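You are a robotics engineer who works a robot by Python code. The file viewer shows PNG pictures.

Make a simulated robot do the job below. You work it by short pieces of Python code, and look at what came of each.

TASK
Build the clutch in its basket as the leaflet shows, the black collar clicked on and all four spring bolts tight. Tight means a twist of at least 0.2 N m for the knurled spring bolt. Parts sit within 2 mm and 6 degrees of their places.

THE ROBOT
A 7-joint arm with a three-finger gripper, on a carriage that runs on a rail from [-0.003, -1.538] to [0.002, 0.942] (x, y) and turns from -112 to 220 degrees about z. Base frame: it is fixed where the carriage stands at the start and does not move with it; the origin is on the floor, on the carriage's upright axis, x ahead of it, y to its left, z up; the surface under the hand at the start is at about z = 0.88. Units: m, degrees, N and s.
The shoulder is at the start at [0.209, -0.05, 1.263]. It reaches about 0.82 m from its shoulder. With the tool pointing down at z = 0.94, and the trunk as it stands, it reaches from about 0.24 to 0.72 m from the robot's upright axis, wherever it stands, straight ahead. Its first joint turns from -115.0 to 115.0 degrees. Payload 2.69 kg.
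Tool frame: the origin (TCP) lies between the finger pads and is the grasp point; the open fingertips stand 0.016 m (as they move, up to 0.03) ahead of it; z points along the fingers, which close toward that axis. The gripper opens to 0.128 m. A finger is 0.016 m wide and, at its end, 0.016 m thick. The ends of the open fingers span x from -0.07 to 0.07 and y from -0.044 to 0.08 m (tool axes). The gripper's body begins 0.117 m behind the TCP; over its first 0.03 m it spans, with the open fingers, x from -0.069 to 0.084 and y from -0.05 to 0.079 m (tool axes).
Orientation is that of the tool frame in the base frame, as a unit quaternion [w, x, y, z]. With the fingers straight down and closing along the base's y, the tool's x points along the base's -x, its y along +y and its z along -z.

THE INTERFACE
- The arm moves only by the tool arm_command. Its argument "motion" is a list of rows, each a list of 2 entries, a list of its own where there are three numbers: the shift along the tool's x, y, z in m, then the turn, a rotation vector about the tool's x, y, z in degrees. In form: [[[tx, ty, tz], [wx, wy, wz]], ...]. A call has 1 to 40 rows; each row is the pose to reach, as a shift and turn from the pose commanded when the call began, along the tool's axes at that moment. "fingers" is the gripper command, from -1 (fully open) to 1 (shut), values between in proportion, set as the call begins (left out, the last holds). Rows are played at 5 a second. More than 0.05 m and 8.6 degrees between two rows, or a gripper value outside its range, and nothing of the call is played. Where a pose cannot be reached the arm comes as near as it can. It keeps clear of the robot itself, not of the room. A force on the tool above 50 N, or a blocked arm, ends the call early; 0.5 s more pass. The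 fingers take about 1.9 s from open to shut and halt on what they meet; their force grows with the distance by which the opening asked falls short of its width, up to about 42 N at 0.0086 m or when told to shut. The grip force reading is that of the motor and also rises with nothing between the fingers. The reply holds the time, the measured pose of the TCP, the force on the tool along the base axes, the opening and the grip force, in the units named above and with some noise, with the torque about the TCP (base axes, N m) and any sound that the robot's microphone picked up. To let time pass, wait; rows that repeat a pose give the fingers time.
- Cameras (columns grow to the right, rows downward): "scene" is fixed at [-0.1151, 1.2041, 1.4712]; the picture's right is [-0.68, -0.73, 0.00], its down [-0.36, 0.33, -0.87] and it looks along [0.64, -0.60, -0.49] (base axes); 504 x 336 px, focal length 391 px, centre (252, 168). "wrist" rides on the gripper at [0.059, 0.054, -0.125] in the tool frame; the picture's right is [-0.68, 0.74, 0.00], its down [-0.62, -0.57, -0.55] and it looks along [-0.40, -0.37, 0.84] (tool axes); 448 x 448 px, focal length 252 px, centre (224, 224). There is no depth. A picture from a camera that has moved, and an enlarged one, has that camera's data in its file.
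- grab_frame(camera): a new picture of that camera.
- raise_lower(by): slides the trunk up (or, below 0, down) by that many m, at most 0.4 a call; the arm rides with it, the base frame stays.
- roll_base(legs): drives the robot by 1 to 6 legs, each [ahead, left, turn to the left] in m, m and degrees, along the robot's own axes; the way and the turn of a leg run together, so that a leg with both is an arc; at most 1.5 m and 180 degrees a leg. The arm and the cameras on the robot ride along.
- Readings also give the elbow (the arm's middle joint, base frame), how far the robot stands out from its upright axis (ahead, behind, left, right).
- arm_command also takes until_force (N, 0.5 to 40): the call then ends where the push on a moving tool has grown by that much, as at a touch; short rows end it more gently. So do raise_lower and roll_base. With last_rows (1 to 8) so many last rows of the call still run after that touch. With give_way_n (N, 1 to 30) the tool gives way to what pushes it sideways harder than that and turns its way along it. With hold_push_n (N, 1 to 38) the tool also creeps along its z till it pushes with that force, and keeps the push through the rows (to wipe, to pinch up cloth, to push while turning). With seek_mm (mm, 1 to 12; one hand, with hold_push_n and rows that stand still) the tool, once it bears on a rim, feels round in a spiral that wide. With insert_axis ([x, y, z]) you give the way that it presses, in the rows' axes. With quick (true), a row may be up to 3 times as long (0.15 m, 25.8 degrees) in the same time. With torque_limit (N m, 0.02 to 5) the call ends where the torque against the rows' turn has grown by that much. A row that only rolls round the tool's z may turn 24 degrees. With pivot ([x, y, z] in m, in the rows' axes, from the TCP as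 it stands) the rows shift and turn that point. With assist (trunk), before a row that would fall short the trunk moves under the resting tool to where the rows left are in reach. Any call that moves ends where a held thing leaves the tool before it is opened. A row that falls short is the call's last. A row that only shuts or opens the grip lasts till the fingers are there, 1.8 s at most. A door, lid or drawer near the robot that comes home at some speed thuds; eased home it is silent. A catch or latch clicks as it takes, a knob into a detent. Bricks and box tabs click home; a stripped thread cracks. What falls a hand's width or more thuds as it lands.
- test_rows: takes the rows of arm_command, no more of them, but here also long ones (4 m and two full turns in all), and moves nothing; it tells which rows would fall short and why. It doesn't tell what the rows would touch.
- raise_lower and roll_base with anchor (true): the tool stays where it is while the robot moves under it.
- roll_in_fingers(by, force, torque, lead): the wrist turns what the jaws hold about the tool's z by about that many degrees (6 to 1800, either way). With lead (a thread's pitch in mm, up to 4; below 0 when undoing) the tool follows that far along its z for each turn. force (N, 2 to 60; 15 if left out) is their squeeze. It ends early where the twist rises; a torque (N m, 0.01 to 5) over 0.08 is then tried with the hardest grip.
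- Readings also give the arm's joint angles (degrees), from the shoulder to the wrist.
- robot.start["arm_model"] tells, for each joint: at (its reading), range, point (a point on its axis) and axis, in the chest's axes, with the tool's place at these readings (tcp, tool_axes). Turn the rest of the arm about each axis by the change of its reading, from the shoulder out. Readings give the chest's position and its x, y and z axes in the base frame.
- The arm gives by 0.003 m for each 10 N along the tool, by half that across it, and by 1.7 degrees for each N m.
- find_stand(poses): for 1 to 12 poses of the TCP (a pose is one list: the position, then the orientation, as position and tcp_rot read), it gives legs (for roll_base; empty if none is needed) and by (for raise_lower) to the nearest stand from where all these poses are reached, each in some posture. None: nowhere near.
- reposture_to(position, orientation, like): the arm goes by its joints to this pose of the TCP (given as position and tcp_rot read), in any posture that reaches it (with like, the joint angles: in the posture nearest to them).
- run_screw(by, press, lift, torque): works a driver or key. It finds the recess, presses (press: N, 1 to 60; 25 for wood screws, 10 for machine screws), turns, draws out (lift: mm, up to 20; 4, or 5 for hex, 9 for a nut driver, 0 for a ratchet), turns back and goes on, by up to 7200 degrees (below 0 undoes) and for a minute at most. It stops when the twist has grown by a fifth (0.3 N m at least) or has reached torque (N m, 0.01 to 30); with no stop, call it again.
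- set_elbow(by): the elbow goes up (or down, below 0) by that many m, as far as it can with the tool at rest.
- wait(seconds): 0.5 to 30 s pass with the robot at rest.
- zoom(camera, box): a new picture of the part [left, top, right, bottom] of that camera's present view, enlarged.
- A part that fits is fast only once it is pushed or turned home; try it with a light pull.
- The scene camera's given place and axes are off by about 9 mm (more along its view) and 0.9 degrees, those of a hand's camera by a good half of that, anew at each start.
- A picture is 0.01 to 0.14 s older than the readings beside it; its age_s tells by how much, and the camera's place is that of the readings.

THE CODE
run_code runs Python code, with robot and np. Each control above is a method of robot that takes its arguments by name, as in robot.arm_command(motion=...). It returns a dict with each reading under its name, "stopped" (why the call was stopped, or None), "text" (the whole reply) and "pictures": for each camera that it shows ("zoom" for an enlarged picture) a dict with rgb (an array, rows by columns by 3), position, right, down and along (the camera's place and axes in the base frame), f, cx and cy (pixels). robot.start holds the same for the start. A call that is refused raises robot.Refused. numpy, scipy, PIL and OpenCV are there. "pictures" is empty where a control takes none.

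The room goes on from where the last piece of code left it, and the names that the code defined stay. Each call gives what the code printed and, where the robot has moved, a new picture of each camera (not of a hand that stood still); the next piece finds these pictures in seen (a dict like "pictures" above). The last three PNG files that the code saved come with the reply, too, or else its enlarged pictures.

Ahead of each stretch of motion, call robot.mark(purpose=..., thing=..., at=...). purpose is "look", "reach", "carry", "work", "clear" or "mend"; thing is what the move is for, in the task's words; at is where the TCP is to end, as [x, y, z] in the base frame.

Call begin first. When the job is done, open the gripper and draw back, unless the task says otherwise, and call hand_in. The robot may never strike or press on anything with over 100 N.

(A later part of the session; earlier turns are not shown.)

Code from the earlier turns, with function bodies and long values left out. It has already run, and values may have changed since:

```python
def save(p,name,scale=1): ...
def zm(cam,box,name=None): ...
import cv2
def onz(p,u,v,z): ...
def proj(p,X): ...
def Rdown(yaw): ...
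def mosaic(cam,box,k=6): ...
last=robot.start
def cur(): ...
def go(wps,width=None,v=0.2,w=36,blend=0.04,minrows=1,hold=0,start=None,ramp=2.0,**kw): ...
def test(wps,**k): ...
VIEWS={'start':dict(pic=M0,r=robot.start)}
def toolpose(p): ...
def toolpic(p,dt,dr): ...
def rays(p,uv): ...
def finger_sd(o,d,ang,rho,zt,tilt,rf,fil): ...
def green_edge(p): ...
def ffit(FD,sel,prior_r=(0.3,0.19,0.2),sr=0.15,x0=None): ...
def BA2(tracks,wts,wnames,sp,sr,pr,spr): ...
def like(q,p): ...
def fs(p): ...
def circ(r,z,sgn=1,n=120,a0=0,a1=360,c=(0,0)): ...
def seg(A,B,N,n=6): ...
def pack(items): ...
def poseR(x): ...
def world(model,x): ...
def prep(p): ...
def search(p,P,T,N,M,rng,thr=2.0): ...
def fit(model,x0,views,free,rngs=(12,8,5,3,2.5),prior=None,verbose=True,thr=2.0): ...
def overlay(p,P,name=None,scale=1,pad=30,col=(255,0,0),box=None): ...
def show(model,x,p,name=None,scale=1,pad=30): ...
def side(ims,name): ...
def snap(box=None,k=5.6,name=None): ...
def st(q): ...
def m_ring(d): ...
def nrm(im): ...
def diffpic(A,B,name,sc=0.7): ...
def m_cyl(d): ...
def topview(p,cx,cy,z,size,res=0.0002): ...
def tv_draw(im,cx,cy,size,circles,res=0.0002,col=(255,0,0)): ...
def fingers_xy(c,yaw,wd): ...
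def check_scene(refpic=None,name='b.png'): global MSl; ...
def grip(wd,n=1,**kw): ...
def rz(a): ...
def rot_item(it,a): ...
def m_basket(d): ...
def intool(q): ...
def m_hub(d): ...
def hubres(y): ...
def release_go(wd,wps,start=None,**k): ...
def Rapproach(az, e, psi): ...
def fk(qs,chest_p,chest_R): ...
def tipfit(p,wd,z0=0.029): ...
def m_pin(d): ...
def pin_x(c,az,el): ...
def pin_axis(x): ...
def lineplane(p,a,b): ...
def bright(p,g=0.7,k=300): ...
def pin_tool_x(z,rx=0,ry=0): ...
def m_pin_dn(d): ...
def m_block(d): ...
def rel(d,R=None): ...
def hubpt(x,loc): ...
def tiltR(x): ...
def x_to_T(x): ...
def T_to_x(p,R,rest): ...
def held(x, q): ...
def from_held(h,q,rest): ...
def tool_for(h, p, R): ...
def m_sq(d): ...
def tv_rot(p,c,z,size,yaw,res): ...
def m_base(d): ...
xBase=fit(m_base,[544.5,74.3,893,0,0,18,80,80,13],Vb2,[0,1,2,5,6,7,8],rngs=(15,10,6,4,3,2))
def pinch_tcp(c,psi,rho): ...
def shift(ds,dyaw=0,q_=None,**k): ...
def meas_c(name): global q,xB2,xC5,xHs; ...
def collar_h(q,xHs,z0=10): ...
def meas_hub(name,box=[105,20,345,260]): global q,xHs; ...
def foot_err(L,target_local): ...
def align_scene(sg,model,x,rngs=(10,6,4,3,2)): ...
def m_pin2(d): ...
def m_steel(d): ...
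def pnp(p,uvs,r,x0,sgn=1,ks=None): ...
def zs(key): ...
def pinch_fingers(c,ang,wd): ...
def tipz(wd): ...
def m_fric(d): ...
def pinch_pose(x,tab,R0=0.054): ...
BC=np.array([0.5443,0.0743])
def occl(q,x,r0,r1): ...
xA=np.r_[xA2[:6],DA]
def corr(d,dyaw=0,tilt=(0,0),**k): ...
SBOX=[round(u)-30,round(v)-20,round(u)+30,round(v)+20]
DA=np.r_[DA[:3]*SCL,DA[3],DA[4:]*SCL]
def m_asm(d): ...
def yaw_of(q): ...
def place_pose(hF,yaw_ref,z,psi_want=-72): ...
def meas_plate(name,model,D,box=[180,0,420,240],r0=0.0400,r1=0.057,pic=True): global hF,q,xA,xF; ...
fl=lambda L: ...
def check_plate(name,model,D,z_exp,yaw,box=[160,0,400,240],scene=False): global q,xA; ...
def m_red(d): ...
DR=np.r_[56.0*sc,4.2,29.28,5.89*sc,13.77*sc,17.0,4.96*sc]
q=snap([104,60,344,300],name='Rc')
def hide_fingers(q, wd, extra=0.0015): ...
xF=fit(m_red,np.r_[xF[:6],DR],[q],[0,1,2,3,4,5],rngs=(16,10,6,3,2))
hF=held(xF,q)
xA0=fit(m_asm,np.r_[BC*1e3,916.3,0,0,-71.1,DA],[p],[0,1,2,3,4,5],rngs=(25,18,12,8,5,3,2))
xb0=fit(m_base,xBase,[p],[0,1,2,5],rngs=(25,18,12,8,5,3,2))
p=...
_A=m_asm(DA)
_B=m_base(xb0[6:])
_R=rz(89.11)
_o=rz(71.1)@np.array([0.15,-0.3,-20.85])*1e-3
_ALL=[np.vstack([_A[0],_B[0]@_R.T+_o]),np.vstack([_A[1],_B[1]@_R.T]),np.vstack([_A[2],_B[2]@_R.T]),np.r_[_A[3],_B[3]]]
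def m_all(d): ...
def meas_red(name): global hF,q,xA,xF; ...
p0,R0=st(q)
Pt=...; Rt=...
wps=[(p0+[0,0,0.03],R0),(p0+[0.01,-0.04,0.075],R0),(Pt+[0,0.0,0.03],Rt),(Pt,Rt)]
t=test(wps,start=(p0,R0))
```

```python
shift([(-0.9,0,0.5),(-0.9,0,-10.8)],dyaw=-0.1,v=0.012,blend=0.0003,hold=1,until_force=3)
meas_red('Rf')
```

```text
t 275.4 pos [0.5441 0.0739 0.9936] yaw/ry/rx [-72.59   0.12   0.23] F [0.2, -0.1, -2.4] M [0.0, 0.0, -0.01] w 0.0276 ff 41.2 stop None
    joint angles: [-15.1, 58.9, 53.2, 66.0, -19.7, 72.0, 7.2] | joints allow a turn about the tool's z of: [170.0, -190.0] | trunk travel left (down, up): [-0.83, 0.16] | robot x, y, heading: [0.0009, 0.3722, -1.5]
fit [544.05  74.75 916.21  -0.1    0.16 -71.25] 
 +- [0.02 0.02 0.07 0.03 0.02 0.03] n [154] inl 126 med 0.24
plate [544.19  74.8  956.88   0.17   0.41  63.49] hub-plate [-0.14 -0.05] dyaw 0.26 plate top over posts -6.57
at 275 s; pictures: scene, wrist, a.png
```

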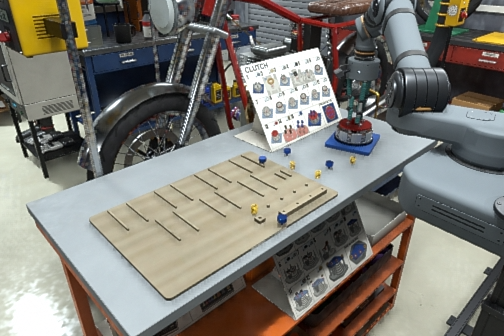

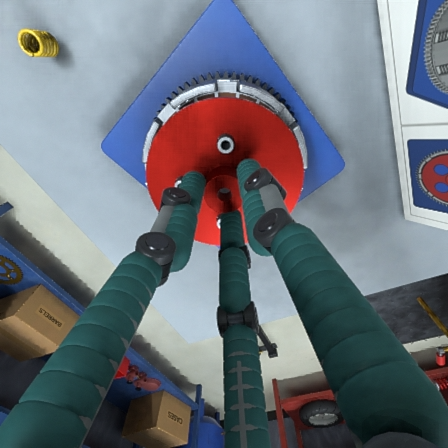

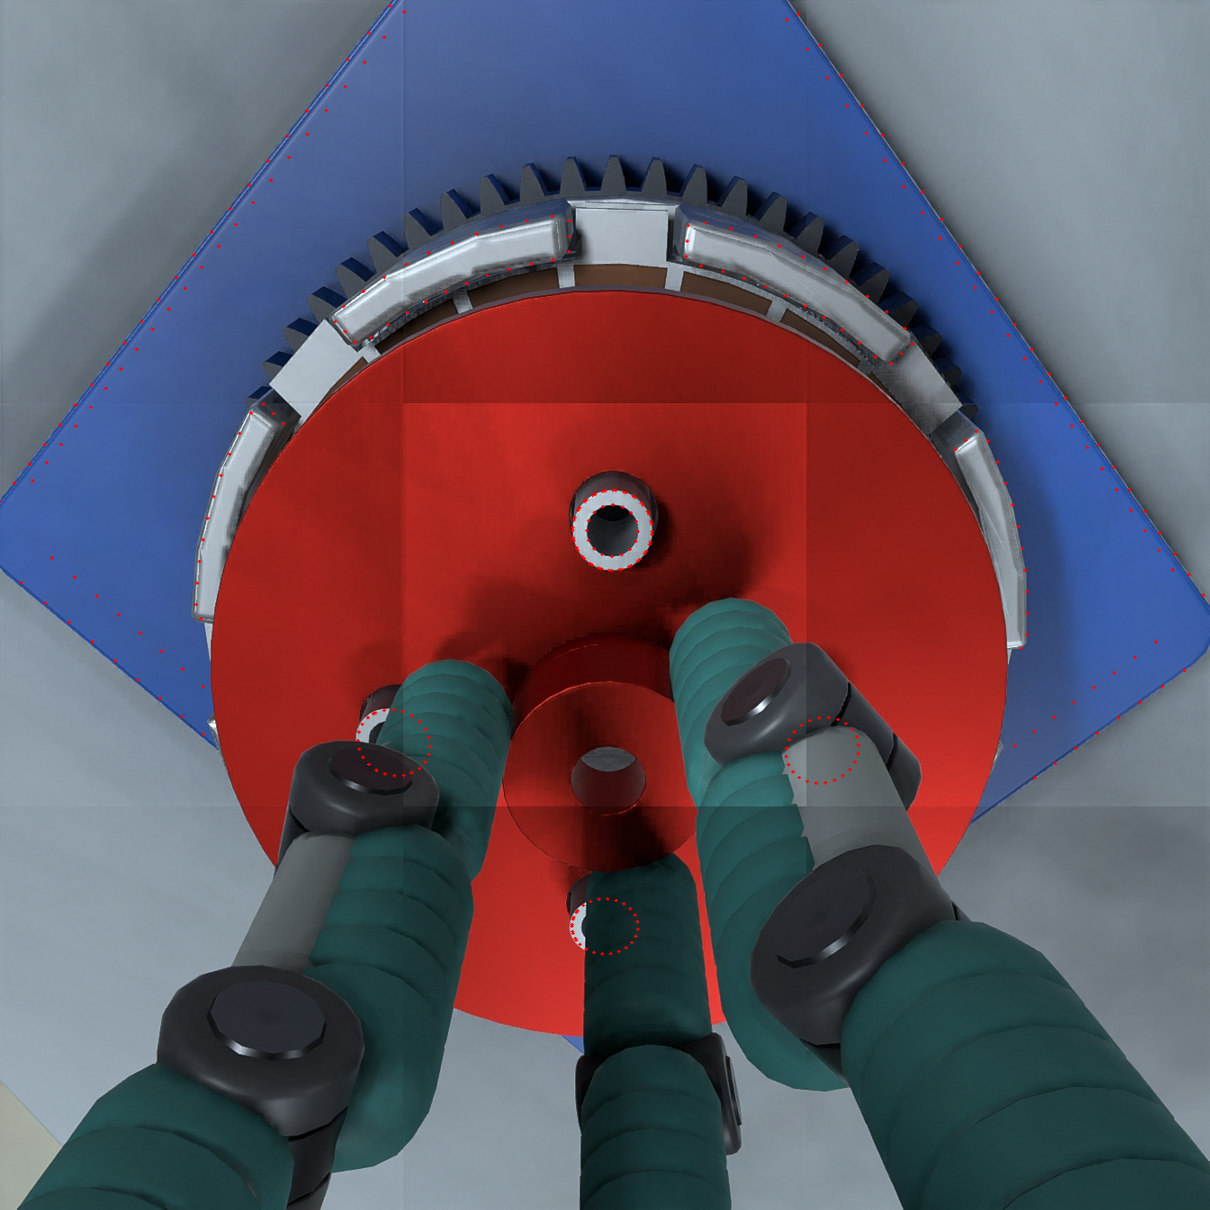

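```python
p0,R0=st(q)
robot.mark(purpose='clear',thing='red plate',at=(p0+[0,0,0.025]).tolist())
release_go(0.034,[(p0+[0,0,0.025],R0)],start=(p0,R0),v=0.08,hold=0)
q=snap([104,40,344,280],name='Rg'); q['vis']=hide_fingers(q,last['width'])
xF=fit(m_red,np.r_[544,74.6,938.6,0,0,63.9,DR],[q],[0,1,2,3,4,5],rngs=(14,10,6,3,2))
vf=q['vis']; vo=occl(q,xF,0,0.0565); q['vis']=lambda P,uv: vf(P,uv)&vo(P,uv)
xA=fit(m_all,np.r_[BC*1e3,916.5,0,0,-71.1],[q],[0,1,2,3,4,5],rngs=(30,20,12,8,5,3,2),prior={3:(0,0.1),4:(0,0.1)}); del q['vis']
print('plate-hub',xF[:3]-xA[:3]); show(m_red,xF,q,'a.png',scale=1.1,pad=100)
sg=fs(zm('scene',SBOX)); save(sg,'b.png',2)
```

```text
t 277.0 pos [0.5452 0.074  1.0194] yaw/ry/rx [-72.59   0.12   0.23] F [0.1, 0.1, 0.1] M [0.02, -0.01, 0.01] w 0.0336 ff 0.0 stop None
    joint angles: [-13.6, 57.0, 50.4, 65.5, -21.1, 76.0, 6.3] | joints allow a turn about the tool's z of: [190.0, -190.0] | trunk travel left (down, up): [-0.83, 0.16] | robot x, y, heading: [0.0009, 0.3722, -1.5]
fit [543.82  74.63 940.15  -0.08   0.18  63.26  55.38   3.2   29.28   5.82  13.62  17.     4.9 ] 
 +- [0.02 0.02 0.08 0.09 0.09 0.06 0.   0.   0.   0.   0.   0.   0.  ] n [228] inl 185 med 0.43
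fit [543.63  74.69 916.7   -0.12   0.15 -71.48] 
 +- [0.02 0.02 0.08 0.03 0.03 0.03] n [202] inl 165 med 0.49
plate-hub [ 0.191  -0.0602 23.4542]
at 277 s; pictures: scene, wrist, a.png, b.png
```

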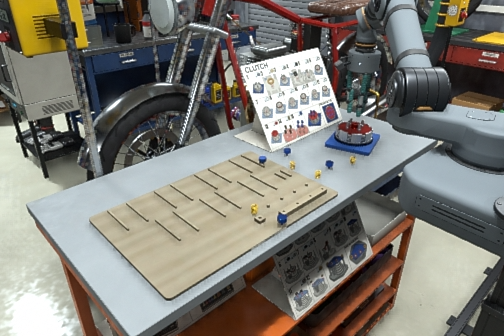

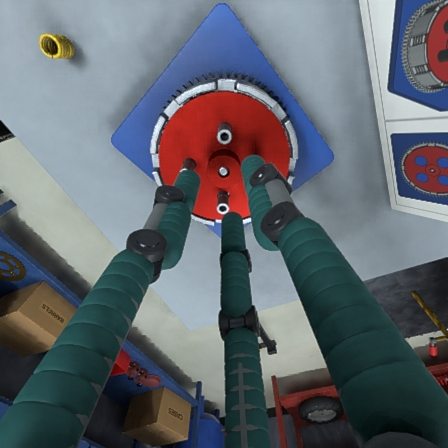

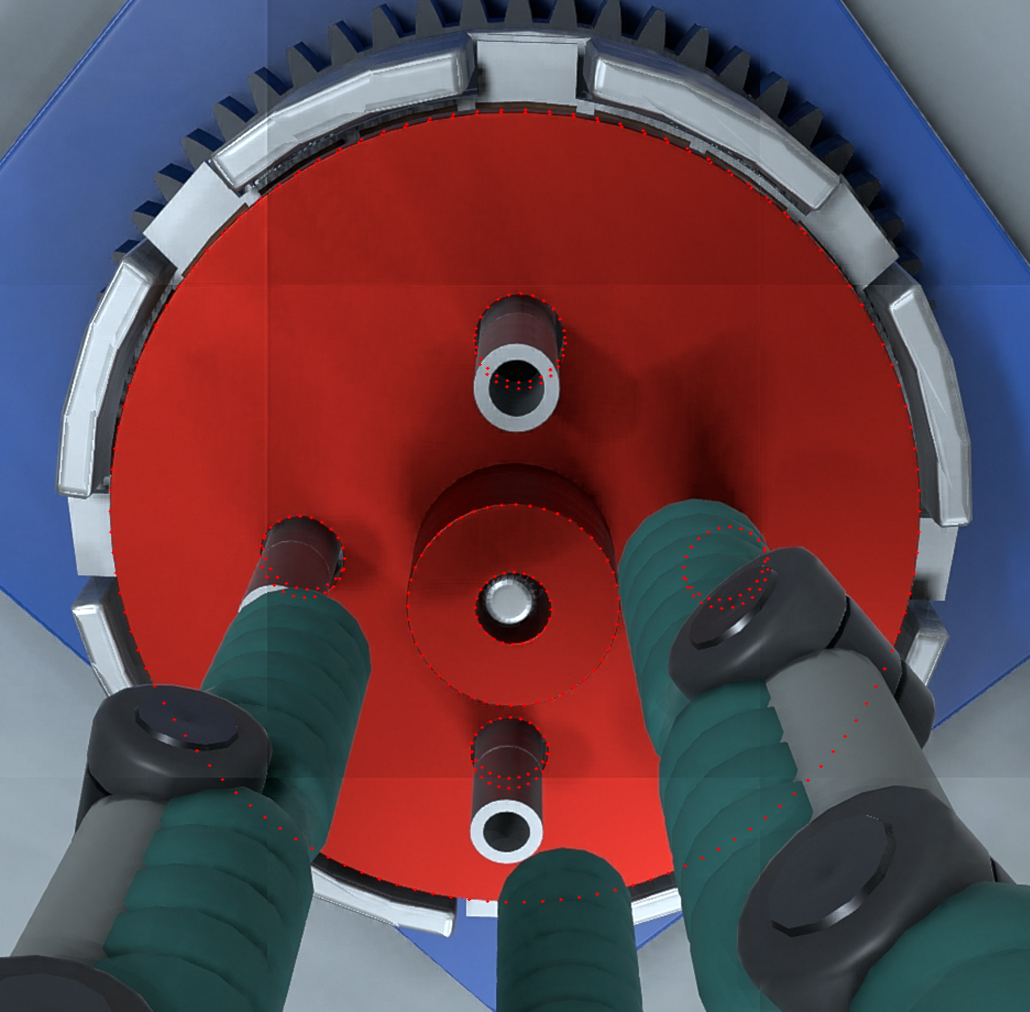

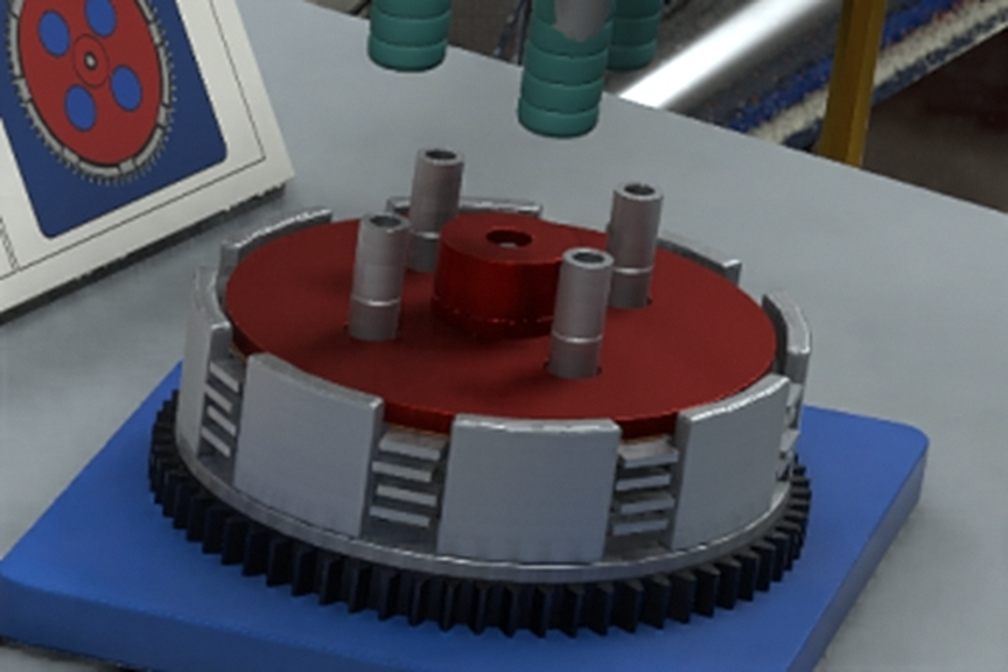

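```python
xs1=fit(m_red,np.r_[xF[:6],DR[0],4.2,DR[2:]],[sg],[0,1,2,3,4],rngs=(10,6,3,2),prior={0:(544,0.3)})
sg['vis']=occl(sg,xs1,0,0.0565); xa1=fit(m_all,xA,[sg],[0,1,2],rngs=(10,6,3,2),prior={0:(xs1[0],0.05)}); del sg['vis']; print('scene plate-hub',xs1[:3]-xa1[:3])
sp=fs(mosaic('scene',[244,136,370,234],6)); VIEWS['sparts']=sp; save(sp,'a.png',1.5)
w1=snap([20,10,100,90],name='spr_w'); save(w1,'b.png',2)
```

```text
fit [543.9   75.27 939.75  -0.23  -0.08  63.26  55.38   4.2   29.28   5.82  13.62  17.     4.9 ] 
 +- [0.29 0.51 0.24 0.08 0.09 0.   0.   0.   0.   0.   0.   0.   0.  ] n [291] inl 198 med 0.7
fit [543.91  75.42 916.74  -0.12   0.15 -71.48] 
 +- [0.05 0.15 0.08 0.   0.   0.  ] n [290] inl 163 med 0.84
scene plate-hub [-0.0027 -0.1496 23.0087]
at 277 s; pictures: a.png, b.png
```

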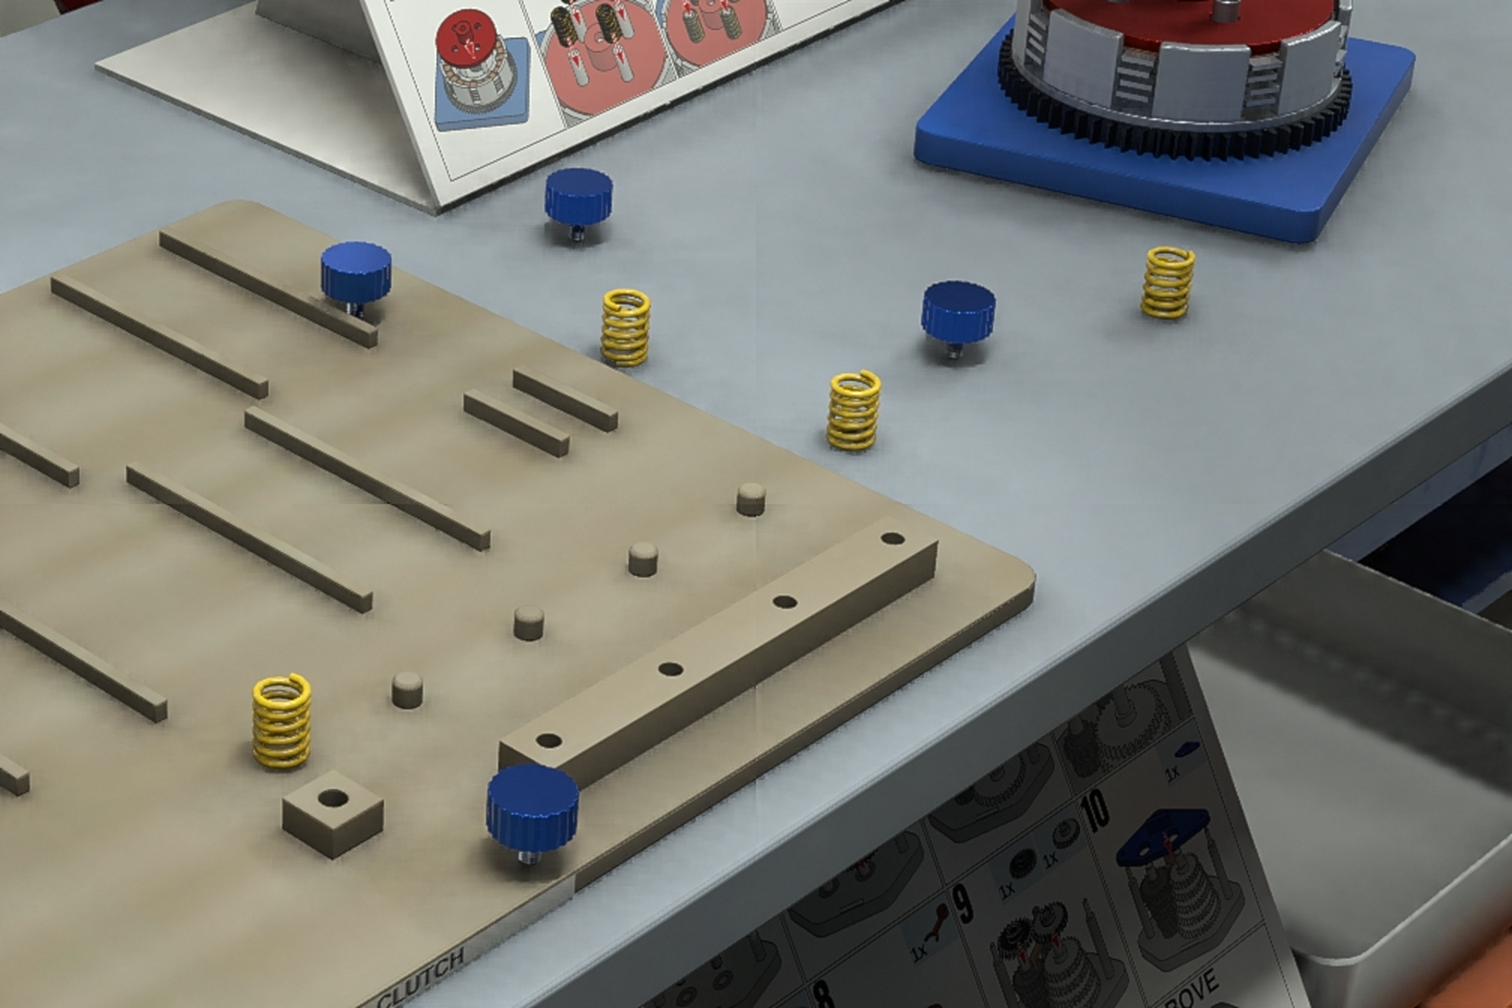

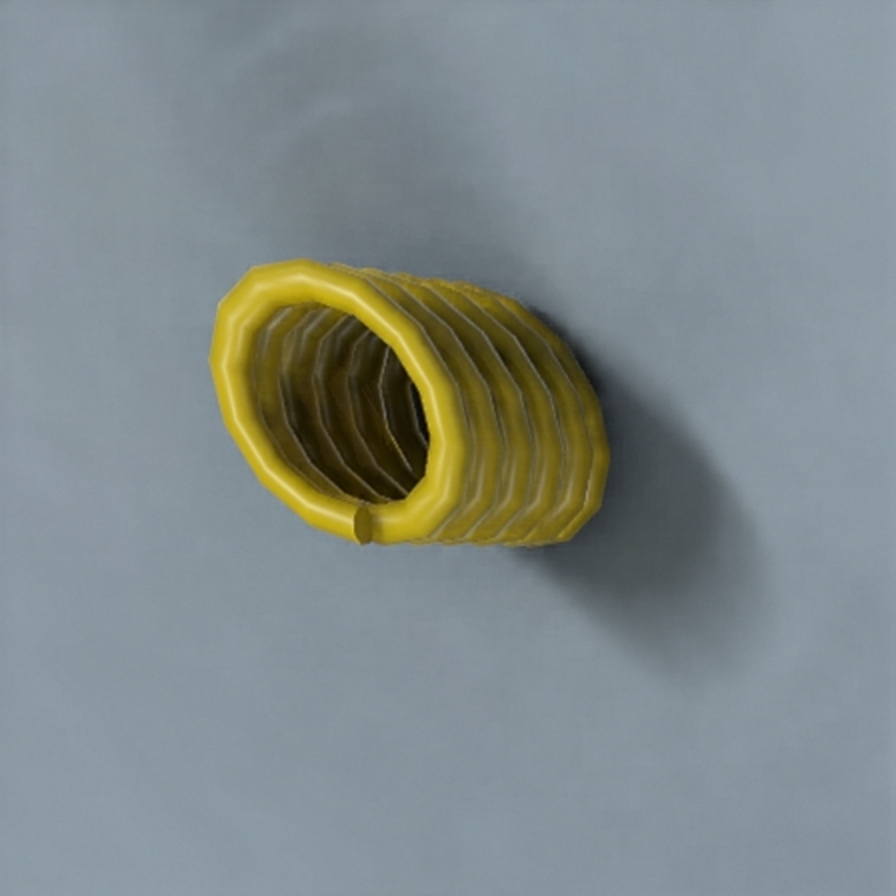

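```python
from scipy.optimize import least_squares
def yellow(p):
    im=cv2.GaussianBlur(p['rgb'].astype(np.float32),(0,0),0.8); r,g,b=im[...,0],im[...,1],im[...,2]
    return ((np.minimum(r,g*1.1)-b)>0.42*np.maximum(r,g))&(r>35)&(r>0.85*g)&(g>0.55*r)
def spring_pts(x):
    Rm,rw,L=x[6:9]; th=np.linspace(0,2*np.pi,72,endpoint=False); out=[]
    for zc in (-rw,-L+rw): out.append(np.c_[Rm*np.cos(th),Rm*np.sin(th),zc+0*th])
    return np.vstack(out)*1e-3@poseR(x).T+x[:3]*1e-3
DIRS=np.c_[np.cos(np.radians(np.arange(0,360,7.5))),np.sin(np.radians(np.arange(0,360,7.5)))]
def spring_sup(p,x):
    P=spring_pts(x); uv=proj(p,P); dep=(P-p['position'])@p['along']; d=np.array([np.dot(P[0]-p['position'],p[k]) for k in ('right','down')])/dep[0]
    rad=x[7]*1e-3*p['f']/dep; st_=np.sqrt(1+(DIRS@d)**2)
    S=uv@DIRS.T+rad[:,None]*st_[None]; j=S.argmax(0); return S.max(0),P[j]
def spring_obs(p,x,pad=25):
    uv=proj(p,spring_pts(x)); hull=cv2.convexHull(uv.astype(np.float32)).astype(np.int32); m=np.zeros(p['rgb'].shape[:2],np.uint8); cv2.fillConvexPoly(m,hull,1)
    m=cv2.dilate(m,cv2.getStructuringElement(cv2.MORPH_ELLIPSE,(2*pad+1,2*pad+1))); y=cv2.morphologyEx((yellow(p)&(m>0)).astype(np.uint8),cv2.MORPH_OPEN,np.ones((3,3),np.uint8))
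    v,u=np.nonzero(y); return (np.c_[u+0.5,v+0.5]@DIRS.T).max(0)+0.5
def fit_spring(x0,views,free,pad=40,verbose=True,prior=None):
    x=np.array(x0,float); free=list(free)
    for pd,fsn in ((pad,6.),(max(pad//2,18),1.5)):
        obs=[spring_obs(p,x,pd) for p in views]; ks=[p['vis'](spring_sup(p,x)[1],None) if 'vis' in p else np.ones(len(DIRS),bool) for p in views]
        def res(y):
            z=x.copy(); z[free]=y
            return np.concatenate([(spring_sup(p,z)[0]-o)[k] for p,o,k in zip(views,obs,ks)]+[np.array([(z[i]-m_)/s_ for i,(m_,s_) in (prior or {}).items()])])
        r=least_squares(res,x[free],loss='soft_l1',f_scale=fsn); x[free]=r.x
    if verbose: print('spring',x.round(2),'rms',np.sqrt(np.mean(r.fun**2)).round(2),'n',len(r.fun))
    return x
SP={}
for nm,(u,v),zb in (('A',(1167,283),881),('B',(854,411),881),('C',(626,328),881),('D',(282,722),889.5)):
    c=onz(sp,u/1.5,v/1.5,(zb+12)*1e-3)*1e3
    x=fit_spring(np.r_[c[:2],zb+24,0,0,0,7.3,1.1,24],[sp],[0,1,6,8],pad=14); x[2]=zb+x[8]
    x=fit_spring(x,[sp],[0,1,6,8],pad=14); SP[nm]=x
xw_=fit_spring(SP['A'],[w1],[0,1,6,8],pad=60)
xw2_=fit_spring(xw_,[w1,sp],[0,1,2,6,7,8],pad=30)
overlay(w1,spring_pts(xw_),'b.png',scale=2,pad=60)
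BO={}
for nm,(u,v),zt in (('a',(959,297),906),('b',(579,183),906),('c',(356,258),914.5),('d',(532,789),914.5)):
    c=onz(sp,u/1.5,v/1.5,zt*1e-3)*1e3
    BO[nm]=fit(m_cyl,np.r_[c,0,0,0,12,12],[sp],[0,1,6,7],rngs=(6,4,3,2))
overlay(sp,np.vstack([world(m_cyl,b)[0] for b in BO.values()]+[spring_pts(s_) for s_ in SP.values()]),'a.png',scale=2,pad=20)
```

```text
spring [453.89 212.06 905.     0.     0.     0.     6.91   1.1   22.13] rms 0.48 n 48
spring [455.8  208.77 903.13   0.     0.     0.     6.93   1.1   22.2 ] rms 0.48 n 48
spring [473.93 365.49 905.     0.     0.     0.     6.78   1.1   23.04] rms 0.65 n 48
spring [474.94 364.07 904.04   0.     0.     0.     6.8    1.1   23.08] rms 0.65 n 48
spring [564.23 376.64 905.     0.     0.     0.     6.69   1.1   22.95] rms 0.58 n 48
spring [565.5  375.11 903.95   0.     0.     0.     6.7    1.1   23.  ] rms 0.58 n 48
spring [465.46 637.06 913.5    0.     0.     0.     7.29   1.1   22.91] rms 0.61 n 48
spring [466.61 635.95 912.41   0.     0.     0.     7.31   1.1   22.95] rms 0.61 n 48
spring [453.75 210.59 903.13   0.     0.     0.     7.23   1.1   23.1 ] rms 0.5 n 48
spring [454.49 210.14 903.12   0.     0.     0.     9.04  -0.79  20.14] rms 0.74 n 96
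fit [485.38 293.62 906.     0.     0.     0.    11.56  12.19] 
 +- [0.15 0.17 0.   0.   0.   0.   0.12 0.2 ] n [88] inl 84 med 0.2
fit [635.14 322.51 906.     0.     0.     0.    12.11  11.21] 
 +- [0.17 0.18 0.   0.   0.   0.   0.11 0.21] n [88] inl 85 med 0.16
fit [637.03 436.31 914.5    0.     0.     0.    12.    11.43] 
 +- [0.15 0.15 0.   0.   0.   0.   0.1  0.19] n [90] inl 86 med 0.11
fit [382.9  623.02 914.5    0.     0.     0.    12.18  11.14] 
 +- [0.1  0.11 0.   0.   0.   0.   0.07 0.17] n [89] inl 87 med 0.22
at 277 s; pictures: b.png, a.png
```

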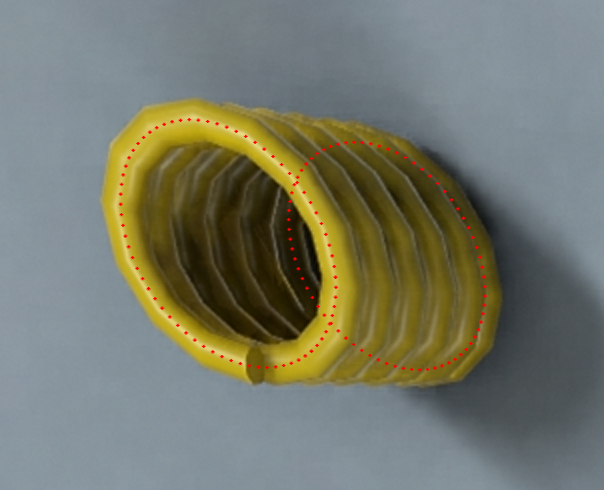

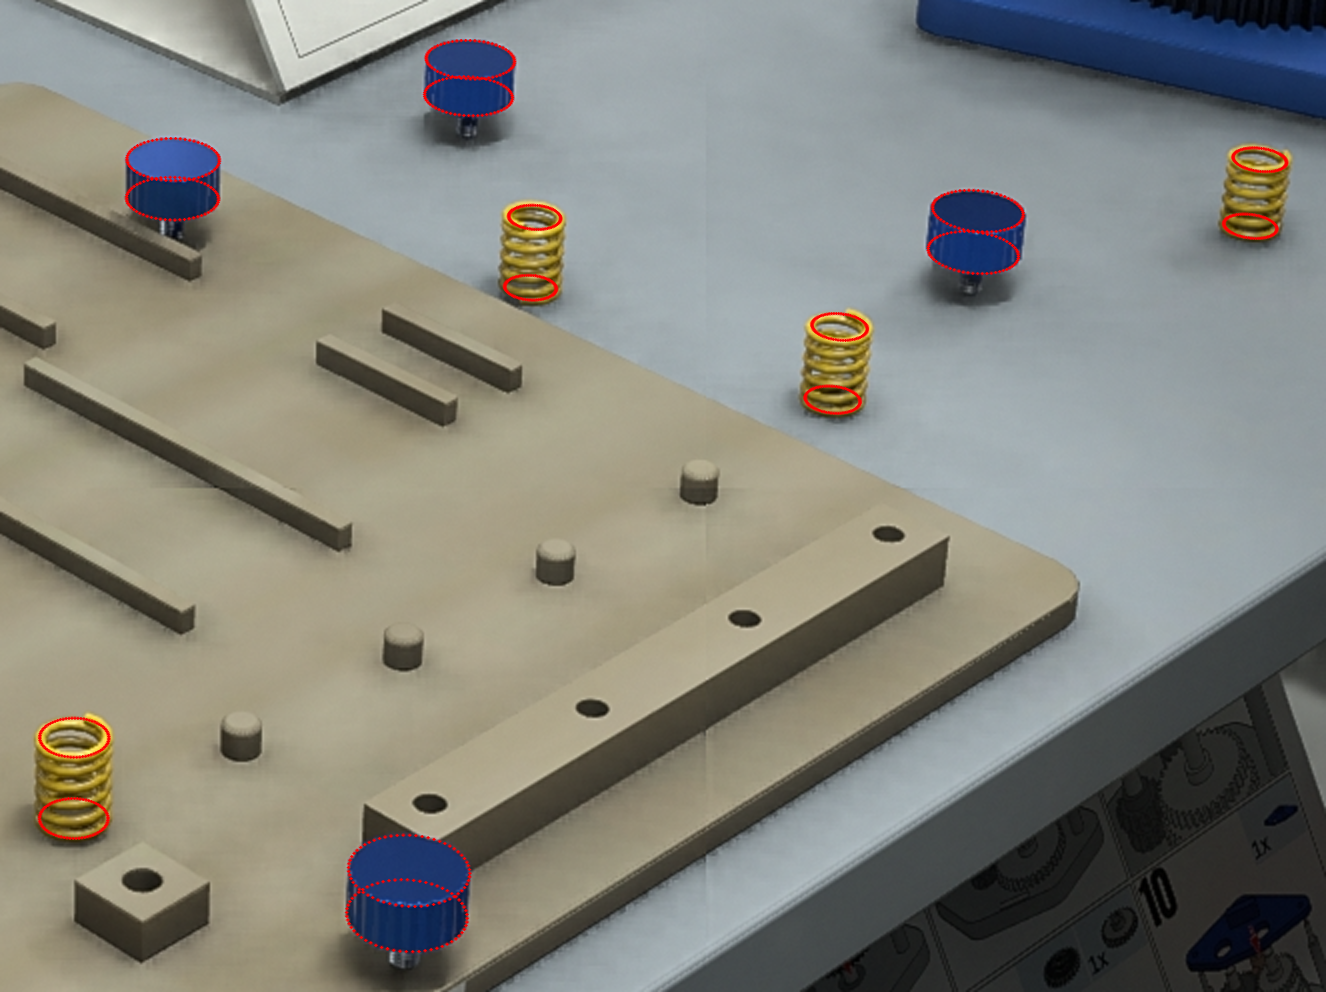

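```python
_k=_A[0][:,2]>0.021
_Rm=m_red(np.r_[DR[0],4.2,DR[2:]]); _kr=~((np.hypot(_Rm[0][:,0],_Rm[0][:,1])>0.02)&(np.hypot(_Rm[0][:,0],_Rm[0][:,1])<0.04))&(_Rm[3]==0)
_or=rz(71.1)@np.array([0.15,-0.05,23.3])*1e-3
_TOP=[np.vstack([_A[0][_k],_B[0]@_R.T+_o,_Rm[0][_kr]+_or]),np.vstack([_A[1][_k],_B[1]@_R.T,_Rm[1][_kr]]),np.vstack([_A[2][_k],_B[2]@_R.T,_Rm[2][_kr]]),np.r_[_A[3][_k],_B[3],_Rm[3][_kr]]]
def m_top(d): return _TOP
DSP=np.array([7.22,1.1,23.1])
def boxat(X,half=40):
    p=dict(VIEWS['Rg']); o=intool(p); pr,Rr=cur(); Xt=Rr.inv().apply(np.array(X)-pr); d=Xt-o['position']
    u=224+252*(d@o['right'])/(d@o['along']); v=224+252*(d@o['down'])/(d@o['along'])
    return [int(u-half),int(v-half),int(u-half)+2*half,int(v-half)+2*half]
def meas_spring(name,x0,free=(0,1),prior=None,sc=2):
    global q,xS
    q=snap(boxat(x0[:3]*1e-3-[0,0,0.01]),name=name); q['vis']=hide_fingers(q,last['width'])
    xS=fit_spring(x0,[q],free,pad=70,prior=prior); del q['vis']
    overlay(q,spring_pts(xS),'a.png',scale=sc,pad=90); print('spring top - TCP',(xS[:3]-q['pt']*1e3).round(2))
SP['A']=np.r_[454.0,210.5,904.1,0,0,0,DSP]
for k_ in 'BC': SP[k_]=np.r_[SP[k_][:2],904.1,0,0,0,DSP]
SP['D']=np.r_[SP['D'][:2],912.6,0,0,0,DSP]
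Ph=np.r_[SP['A'][:2]*1e-3,0.948]; Rp=Rdown(-72)
robot.mark(purpose='reach',thing='spring 1',at=[*Ph[:2],0.924])
wps=[(np.array([0.47,0.185,1.012]),Rp),(Ph,Rp)]
t=test(wps); print(t)
if 'every row' in t:
    go(wps,width=0.030,v=0.18,hold=1,blend=0.04,ramp=3)
    print('cmd',Ph); meas_spring('sAa',SP['A'])
```

```text
every row is in reach
t 279.3 pos [0.4523 0.209  0.9463] yaw/ry/rx [-72.02  -0.23   0.12] F [0.2, -0.1, -0.8] M [-0.05, 0.01, -0.03] w 0.0296 ff 0.0 stop None
    joint angles: [-44.2, 87.0, 43.3, 101.6, -9.9, 40.6, 16.8] | joints allow a turn about the tool's z of: [150.0, -190.0] | trunk travel left (down, up): [-0.83, 0.16] | robot x, y, heading: [0.0009, 0.3722, -1.5]
cmd [0.454  0.2105 0.948 ]
spring [454.88 210.72 904.1    0.     0.     0.     7.22   1.1   23.1 ] rms 1.91 n 40
spring top - TCP [  1.88   1.62 -42.76]
at 279 s; pictures: scene, wrist, a.png
```

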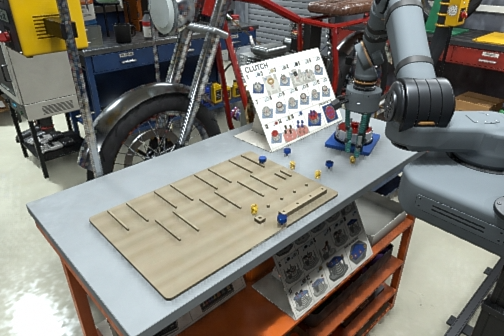

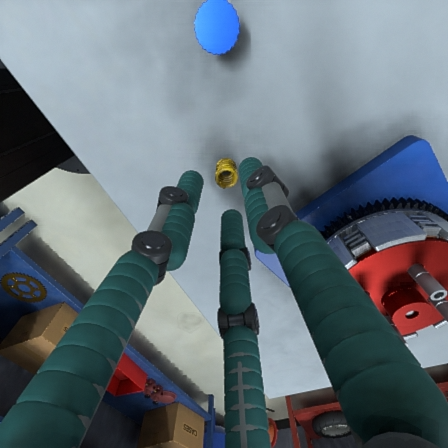

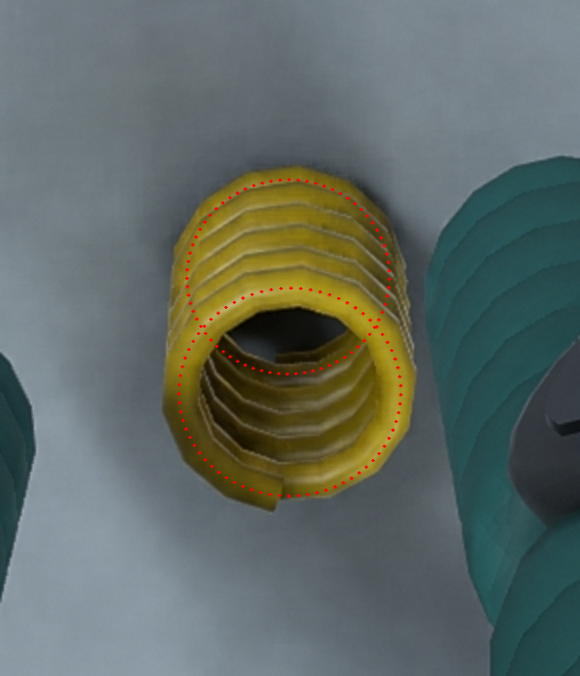

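```python
shift([(1.3,0.9,-10),(1.3,0.9,-23.3)],v=0.05,blend=0.01,hold=1)
meas_spring('sAb',xS)
```

```text
t 280.6 pos [0.453  0.2106 0.9233] yaw/ry/rx [-72.02  -0.23   0.12] F [-0.8, 0.2, 0.4] M [-0.01, 0.0, 0.03] w 0.0296 ff 0.2 stop None
    joint angles: [-46.1, 88.7, 47.0, 100.5, -9.1, 37.5, 17.8] | joints allow a turn about the tool's z of: [150.0, -190.0] | trunk travel left (down, up): [-0.83, 0.16] | robot x, y, heading: [0.0009, 0.3722, -1.5]
spring [454.53 210.18 904.1    0.     0.     0.     7.22   1.1   23.1 ] rms 2.0 n 38
spring top - TCP [  1.46  -1.13 -19.52]
at 281 s; pictures: scene, wrist, a.png
```

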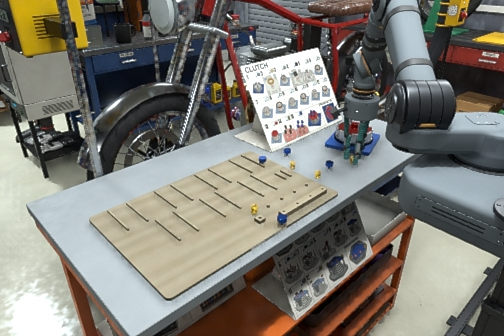

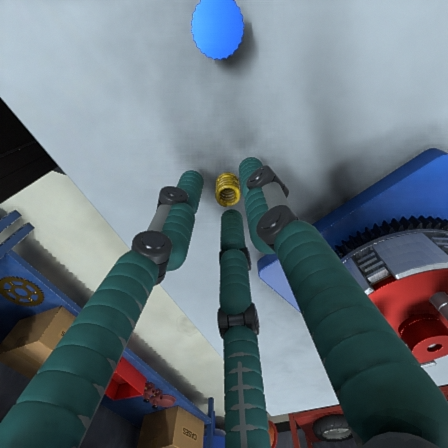

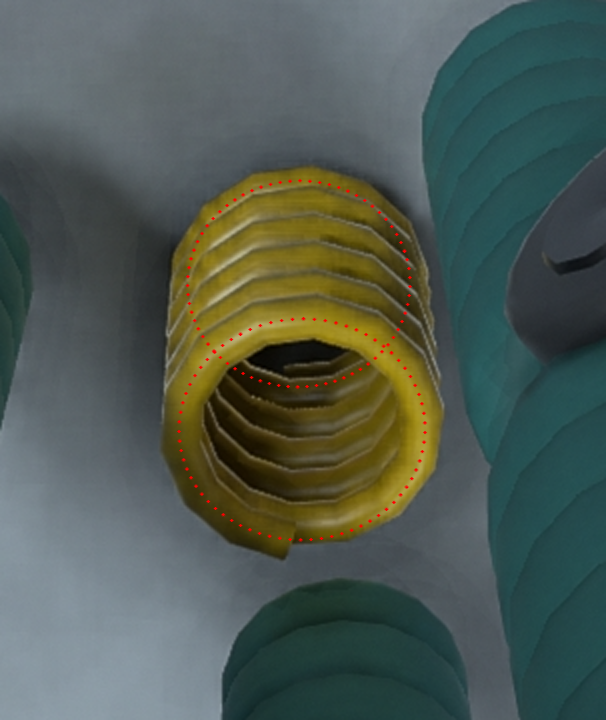

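```python
grip(0.011)
meas_spring('sAc',np.r_[q['pt'][:2]*1e3,xS[2:]],free=(0,1,3,4),prior={3:(0,2),4:(0,2)})
Pb=spring_pts(xS)[72:].mean(0); print('bottom centre in tool',q['Rt'].T@(Pb-q['pt'])*1e3)
```

```text
t 281.3 pos [0.4529 0.2106 0.9233] yaw/ry/rx [-72.02  -0.23   0.12] F [-0.7, -0.2, 0.4] M [0.02, -0.03, 0.02] w 0.0167 ff 21.3 stop None
    mean force: [-0.28, -0.29, -0.21] | joint angles: [-46.1, 88.7, 47.0, 100.5, -9.1, 37.5, 17.8] | joints allow a turn about the tool's z of: [150.0, -190.0] | trunk travel left (down, up): [-0.83, 0.16] | robot x, y, heading: [0.0009, 0.3722, -1.5]
spring [452.24 212.19 904.1   -2.61  -1.03   0.     7.22   1.1   23.1 ] rms 0.49 n 19
spring top - TCP [ -0.8    0.89 -19.52]
bottom centre in tool [-0.0152 -0.6379 41.4909]
at 281 s; pictures: scene, wrist, a.png
```

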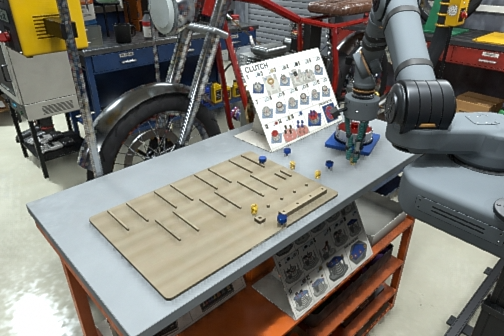

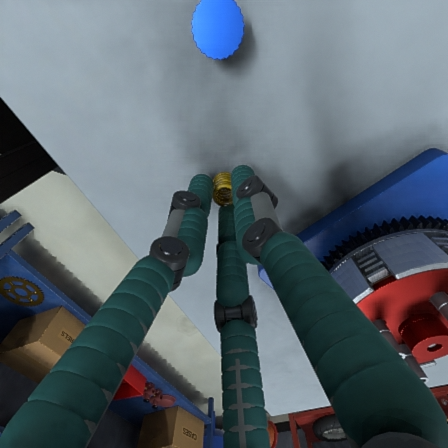

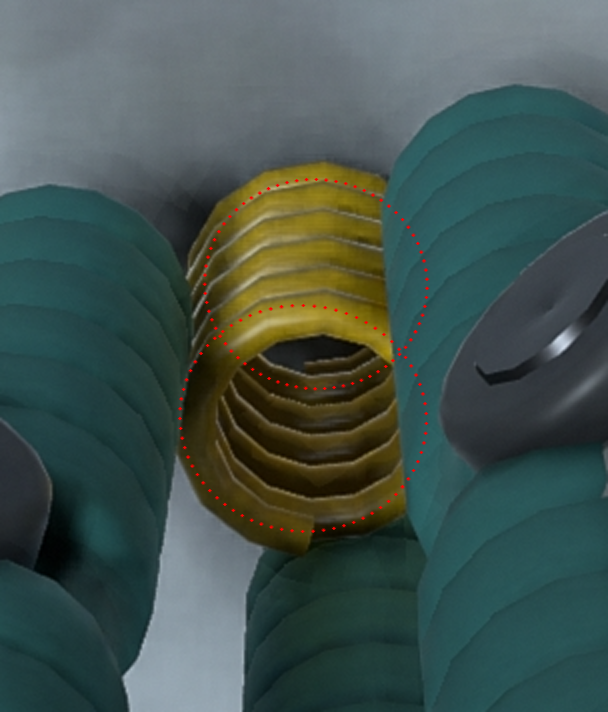

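```python
hS=held(xS,q)
POST={k_:np.array([543.9+29.28*np.cos(np.radians(63.9+90*k_)),74.7+29.28*np.sin(np.radians(63.9+90*k_)),963.8]) for k_ in range(4)}
def cyl_occl(q,c,r,z0,z1):
    o=np.array(q['position'])
    def vis(P,uv):
        ok=np.ones(len(P),bool)
        for zz in np.linspace(z0,z1,10):
            t=(zz-o[2])/(P[:,2]-o[2]); Y=o+t[:,None]*(P-o); ok&=~((t<1)&(np.hypot(Y[:,0]-c[0],Y[:,1]-c[1])<r))
        return ok
    return vis
OCC=[]
def fit_top(q,extra=[],verbose=False):
    vs=[hide_fingers(q,last['width']),cyl_occl(q,[0.5439,0.0747],0.0135,0.941,0.9555)]+extra+[cyl_occl(q,*o) for o in OCC]
    vo=occl(q,np.r_[543.9,74.7,939.0,0,0,0],0,0.054)
    def vis(P,uv):
        ok=vo(P,uv)|(P[:,2]>0.936)
        for v in vs: ok&=v(P,uv)
        return ok
    q['vis']=vis
    xA=fit(m_top,np.r_[543.9,74.7,916.5,0,0,-71.2],[q],[0,1,2,3,4,5],rngs=(30,20,12,8,5,3,2),prior={3:(0,0.15),4:(0,0.15)},verbose=verbose)
    P,T,N,M=world(m_top,xA); face=((np.array(q['position'])-P)*N).sum(1)>0; k=vis(P,None)&((M==0)|((M==1)&face)|((M==-1)&~face)); del q['vis']
    posts=[xA[:3]+poseR(xA)@[29.28*np.cos(a),29.28*np.sin(a),47.24] for a in np.radians(135+90*np.arange(4))]
    return xA,posts,P[k]
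def meas_sp_post(name,k_):
    global q,xS,hS,xA,posts
    q=snap([104,60,344,300],name=name); q['vis']=hide_fingers(q,last['width'])
    xS=fit_spring(from_held(hS,q,DSP),[q],[0,1,3,4],pad=24,prior={3:(0,3),4:(0,3)}); hS=held(xS,q); del q['vis']
    xA,posts,P=fit_top(q,[cyl_occl(q,xS[:2]*1e-3,0.0095,xS[2]*1e-3-0.0231,xS[2]*1e-3)])
    Pb=(xS[:3]+poseR(xS)@[0,0,-23.1]); print('hub',xA.round(2),'post - spring bottom',(posts[k_]-Pb).round(2),'bottom in tool',(q['Rt'].T@(Pb-q['pt']*1e3)).round(2))
    c=proj(q,posts[k_][None]*1e-3)[0]
    overlay(q,np.vstack([P,spring_pts(xS)[::2],circ(0.00493,0,1,24)[0]+posts[k_]*1e-3]),'a.png',scale=1.2,box=[c[0]-400,c[1]-400,c[0]+400,c[1]+400])
p0,R0=st(q)
Pt=np.r_[POST[1][:2]*1e-3,1.011]
robot.mark(purpose='carry',thing='spring 1',at=[*Pt[:2],0.986])
wps=[(p0+[0,0,0.03],R0),(np.array([0.468,0.185,1.015]),R0),(Pt+[0,0,0.016],Rdown(-72)),(Pt,Rdown(-72))]
go(wps,start=(p0,R0),v=0.16,blend=0.03,hold=1,ramp=3)
print('cmd',Pt); meas_sp_post('sAd',1)
```

```text
t 283.8 pos [0.5195 0.0881 1.0122] yaw/ry/rx [-71.86   0.2   -0.28] F [0.2, 0.1, 0.4] M [-0.03, -0.02, -0.04] w 0.0167 ff 21.0 stop None
    joint angles: [-18.7, 63.9, 46.7, 74.4, -19.4, 69.0, 6.5] | joints allow a turn about the tool's z of: [170.0, -190.0] | trunk travel left (down, up): [-0.83, 0.16] | robot x, y, heading: [0.0009, 0.3722, -1.5]
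cmd [0.5176 0.0876 1.011 ]
spring [517.49  89.08 992.68  -3.32  -3.17   0.2    7.22   1.1   23.1 ] rms 0.56 n 19
hub [543.47  74.6  917.24  -0.09   0.29 -71.33] post - spring bottom [-1.31 -0.08 -5.07] bottom in tool [-0.23 -0.3  42.55]
at 284 s; pictures: scene, wrist, a.png
```

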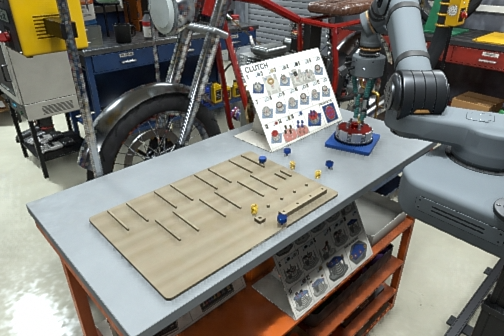

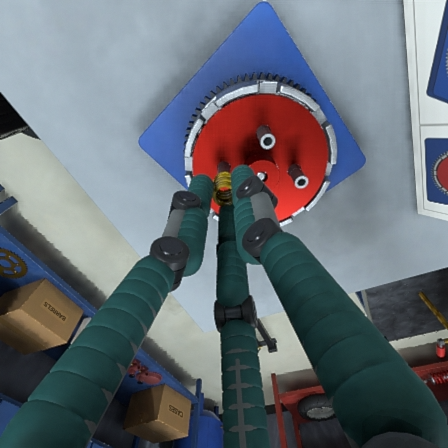

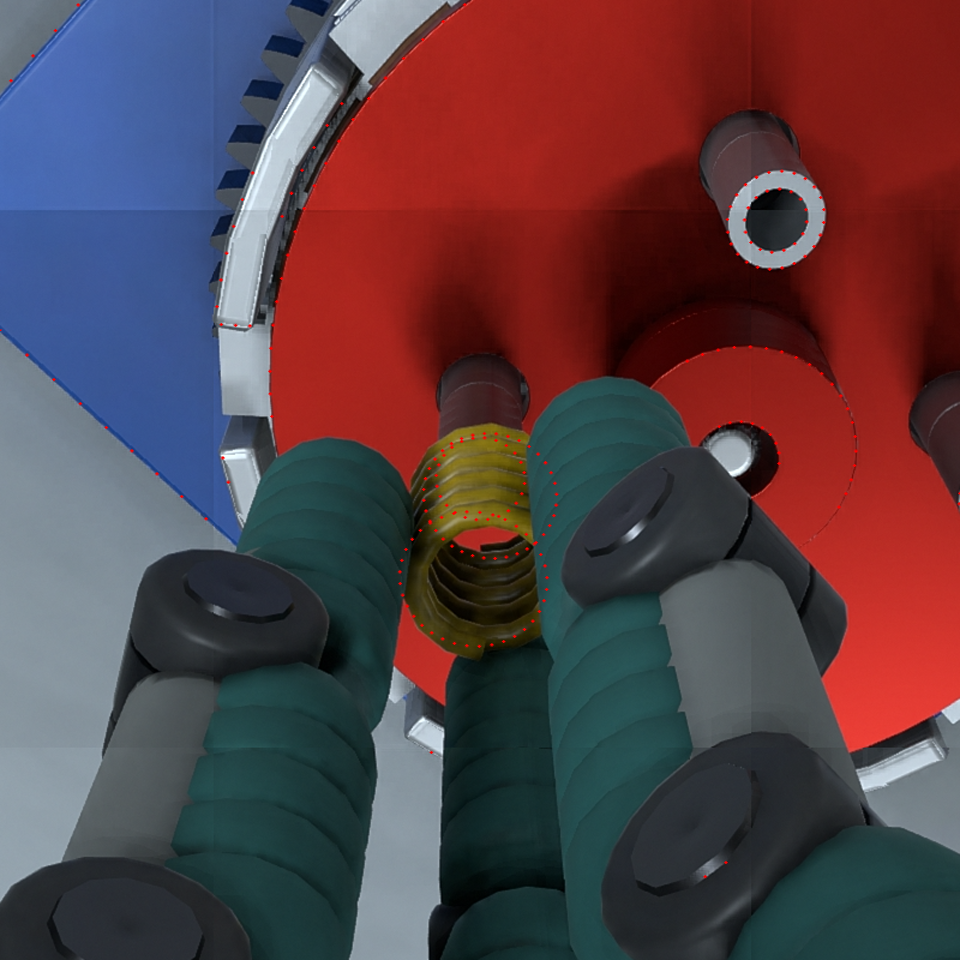

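```python
shift([(-1.1,-0.1,-2),(-1.0,-0.3,-10),(-0.8,-0.5,-25)],v=0.025,blend=0.002,hold=1,until_force=3)
meas_sp_post('sAe',1)
```

```text
t 285.5 pos [0.5186 0.0876 0.986 ] yaw/ry/rx [-71.86   0.18  -0.44] F [-1.2, -0.5, 1.2] M [0.01, 0.03, 0.0] w 0.0167 ff 21.1 stop None
    joint angles: [-19.8, 65.0, 49.6, 75.1, -18.1, 64.7, 7.9] | joints allow a turn about the tool's z of: [170.0, -190.0] | trunk travel left (down, up): [-0.83, 0.16] | robot x, y, heading: [0.0009, 0.3722, -1.5]
spring [517.39  88.74 967.05  -1.77  -1.52   0.1    7.22   1.1   23.1 ] rms 0.44 n 19
hub [543.6   74.74 916.74  -0.23   0.25 -71.68] post - spring bottom [-0.36  0.05 20.07] bottom in tool [ 0.06 -0.42 42.6 ]
at 286 s; pictures: scene, wrist, a.png
```

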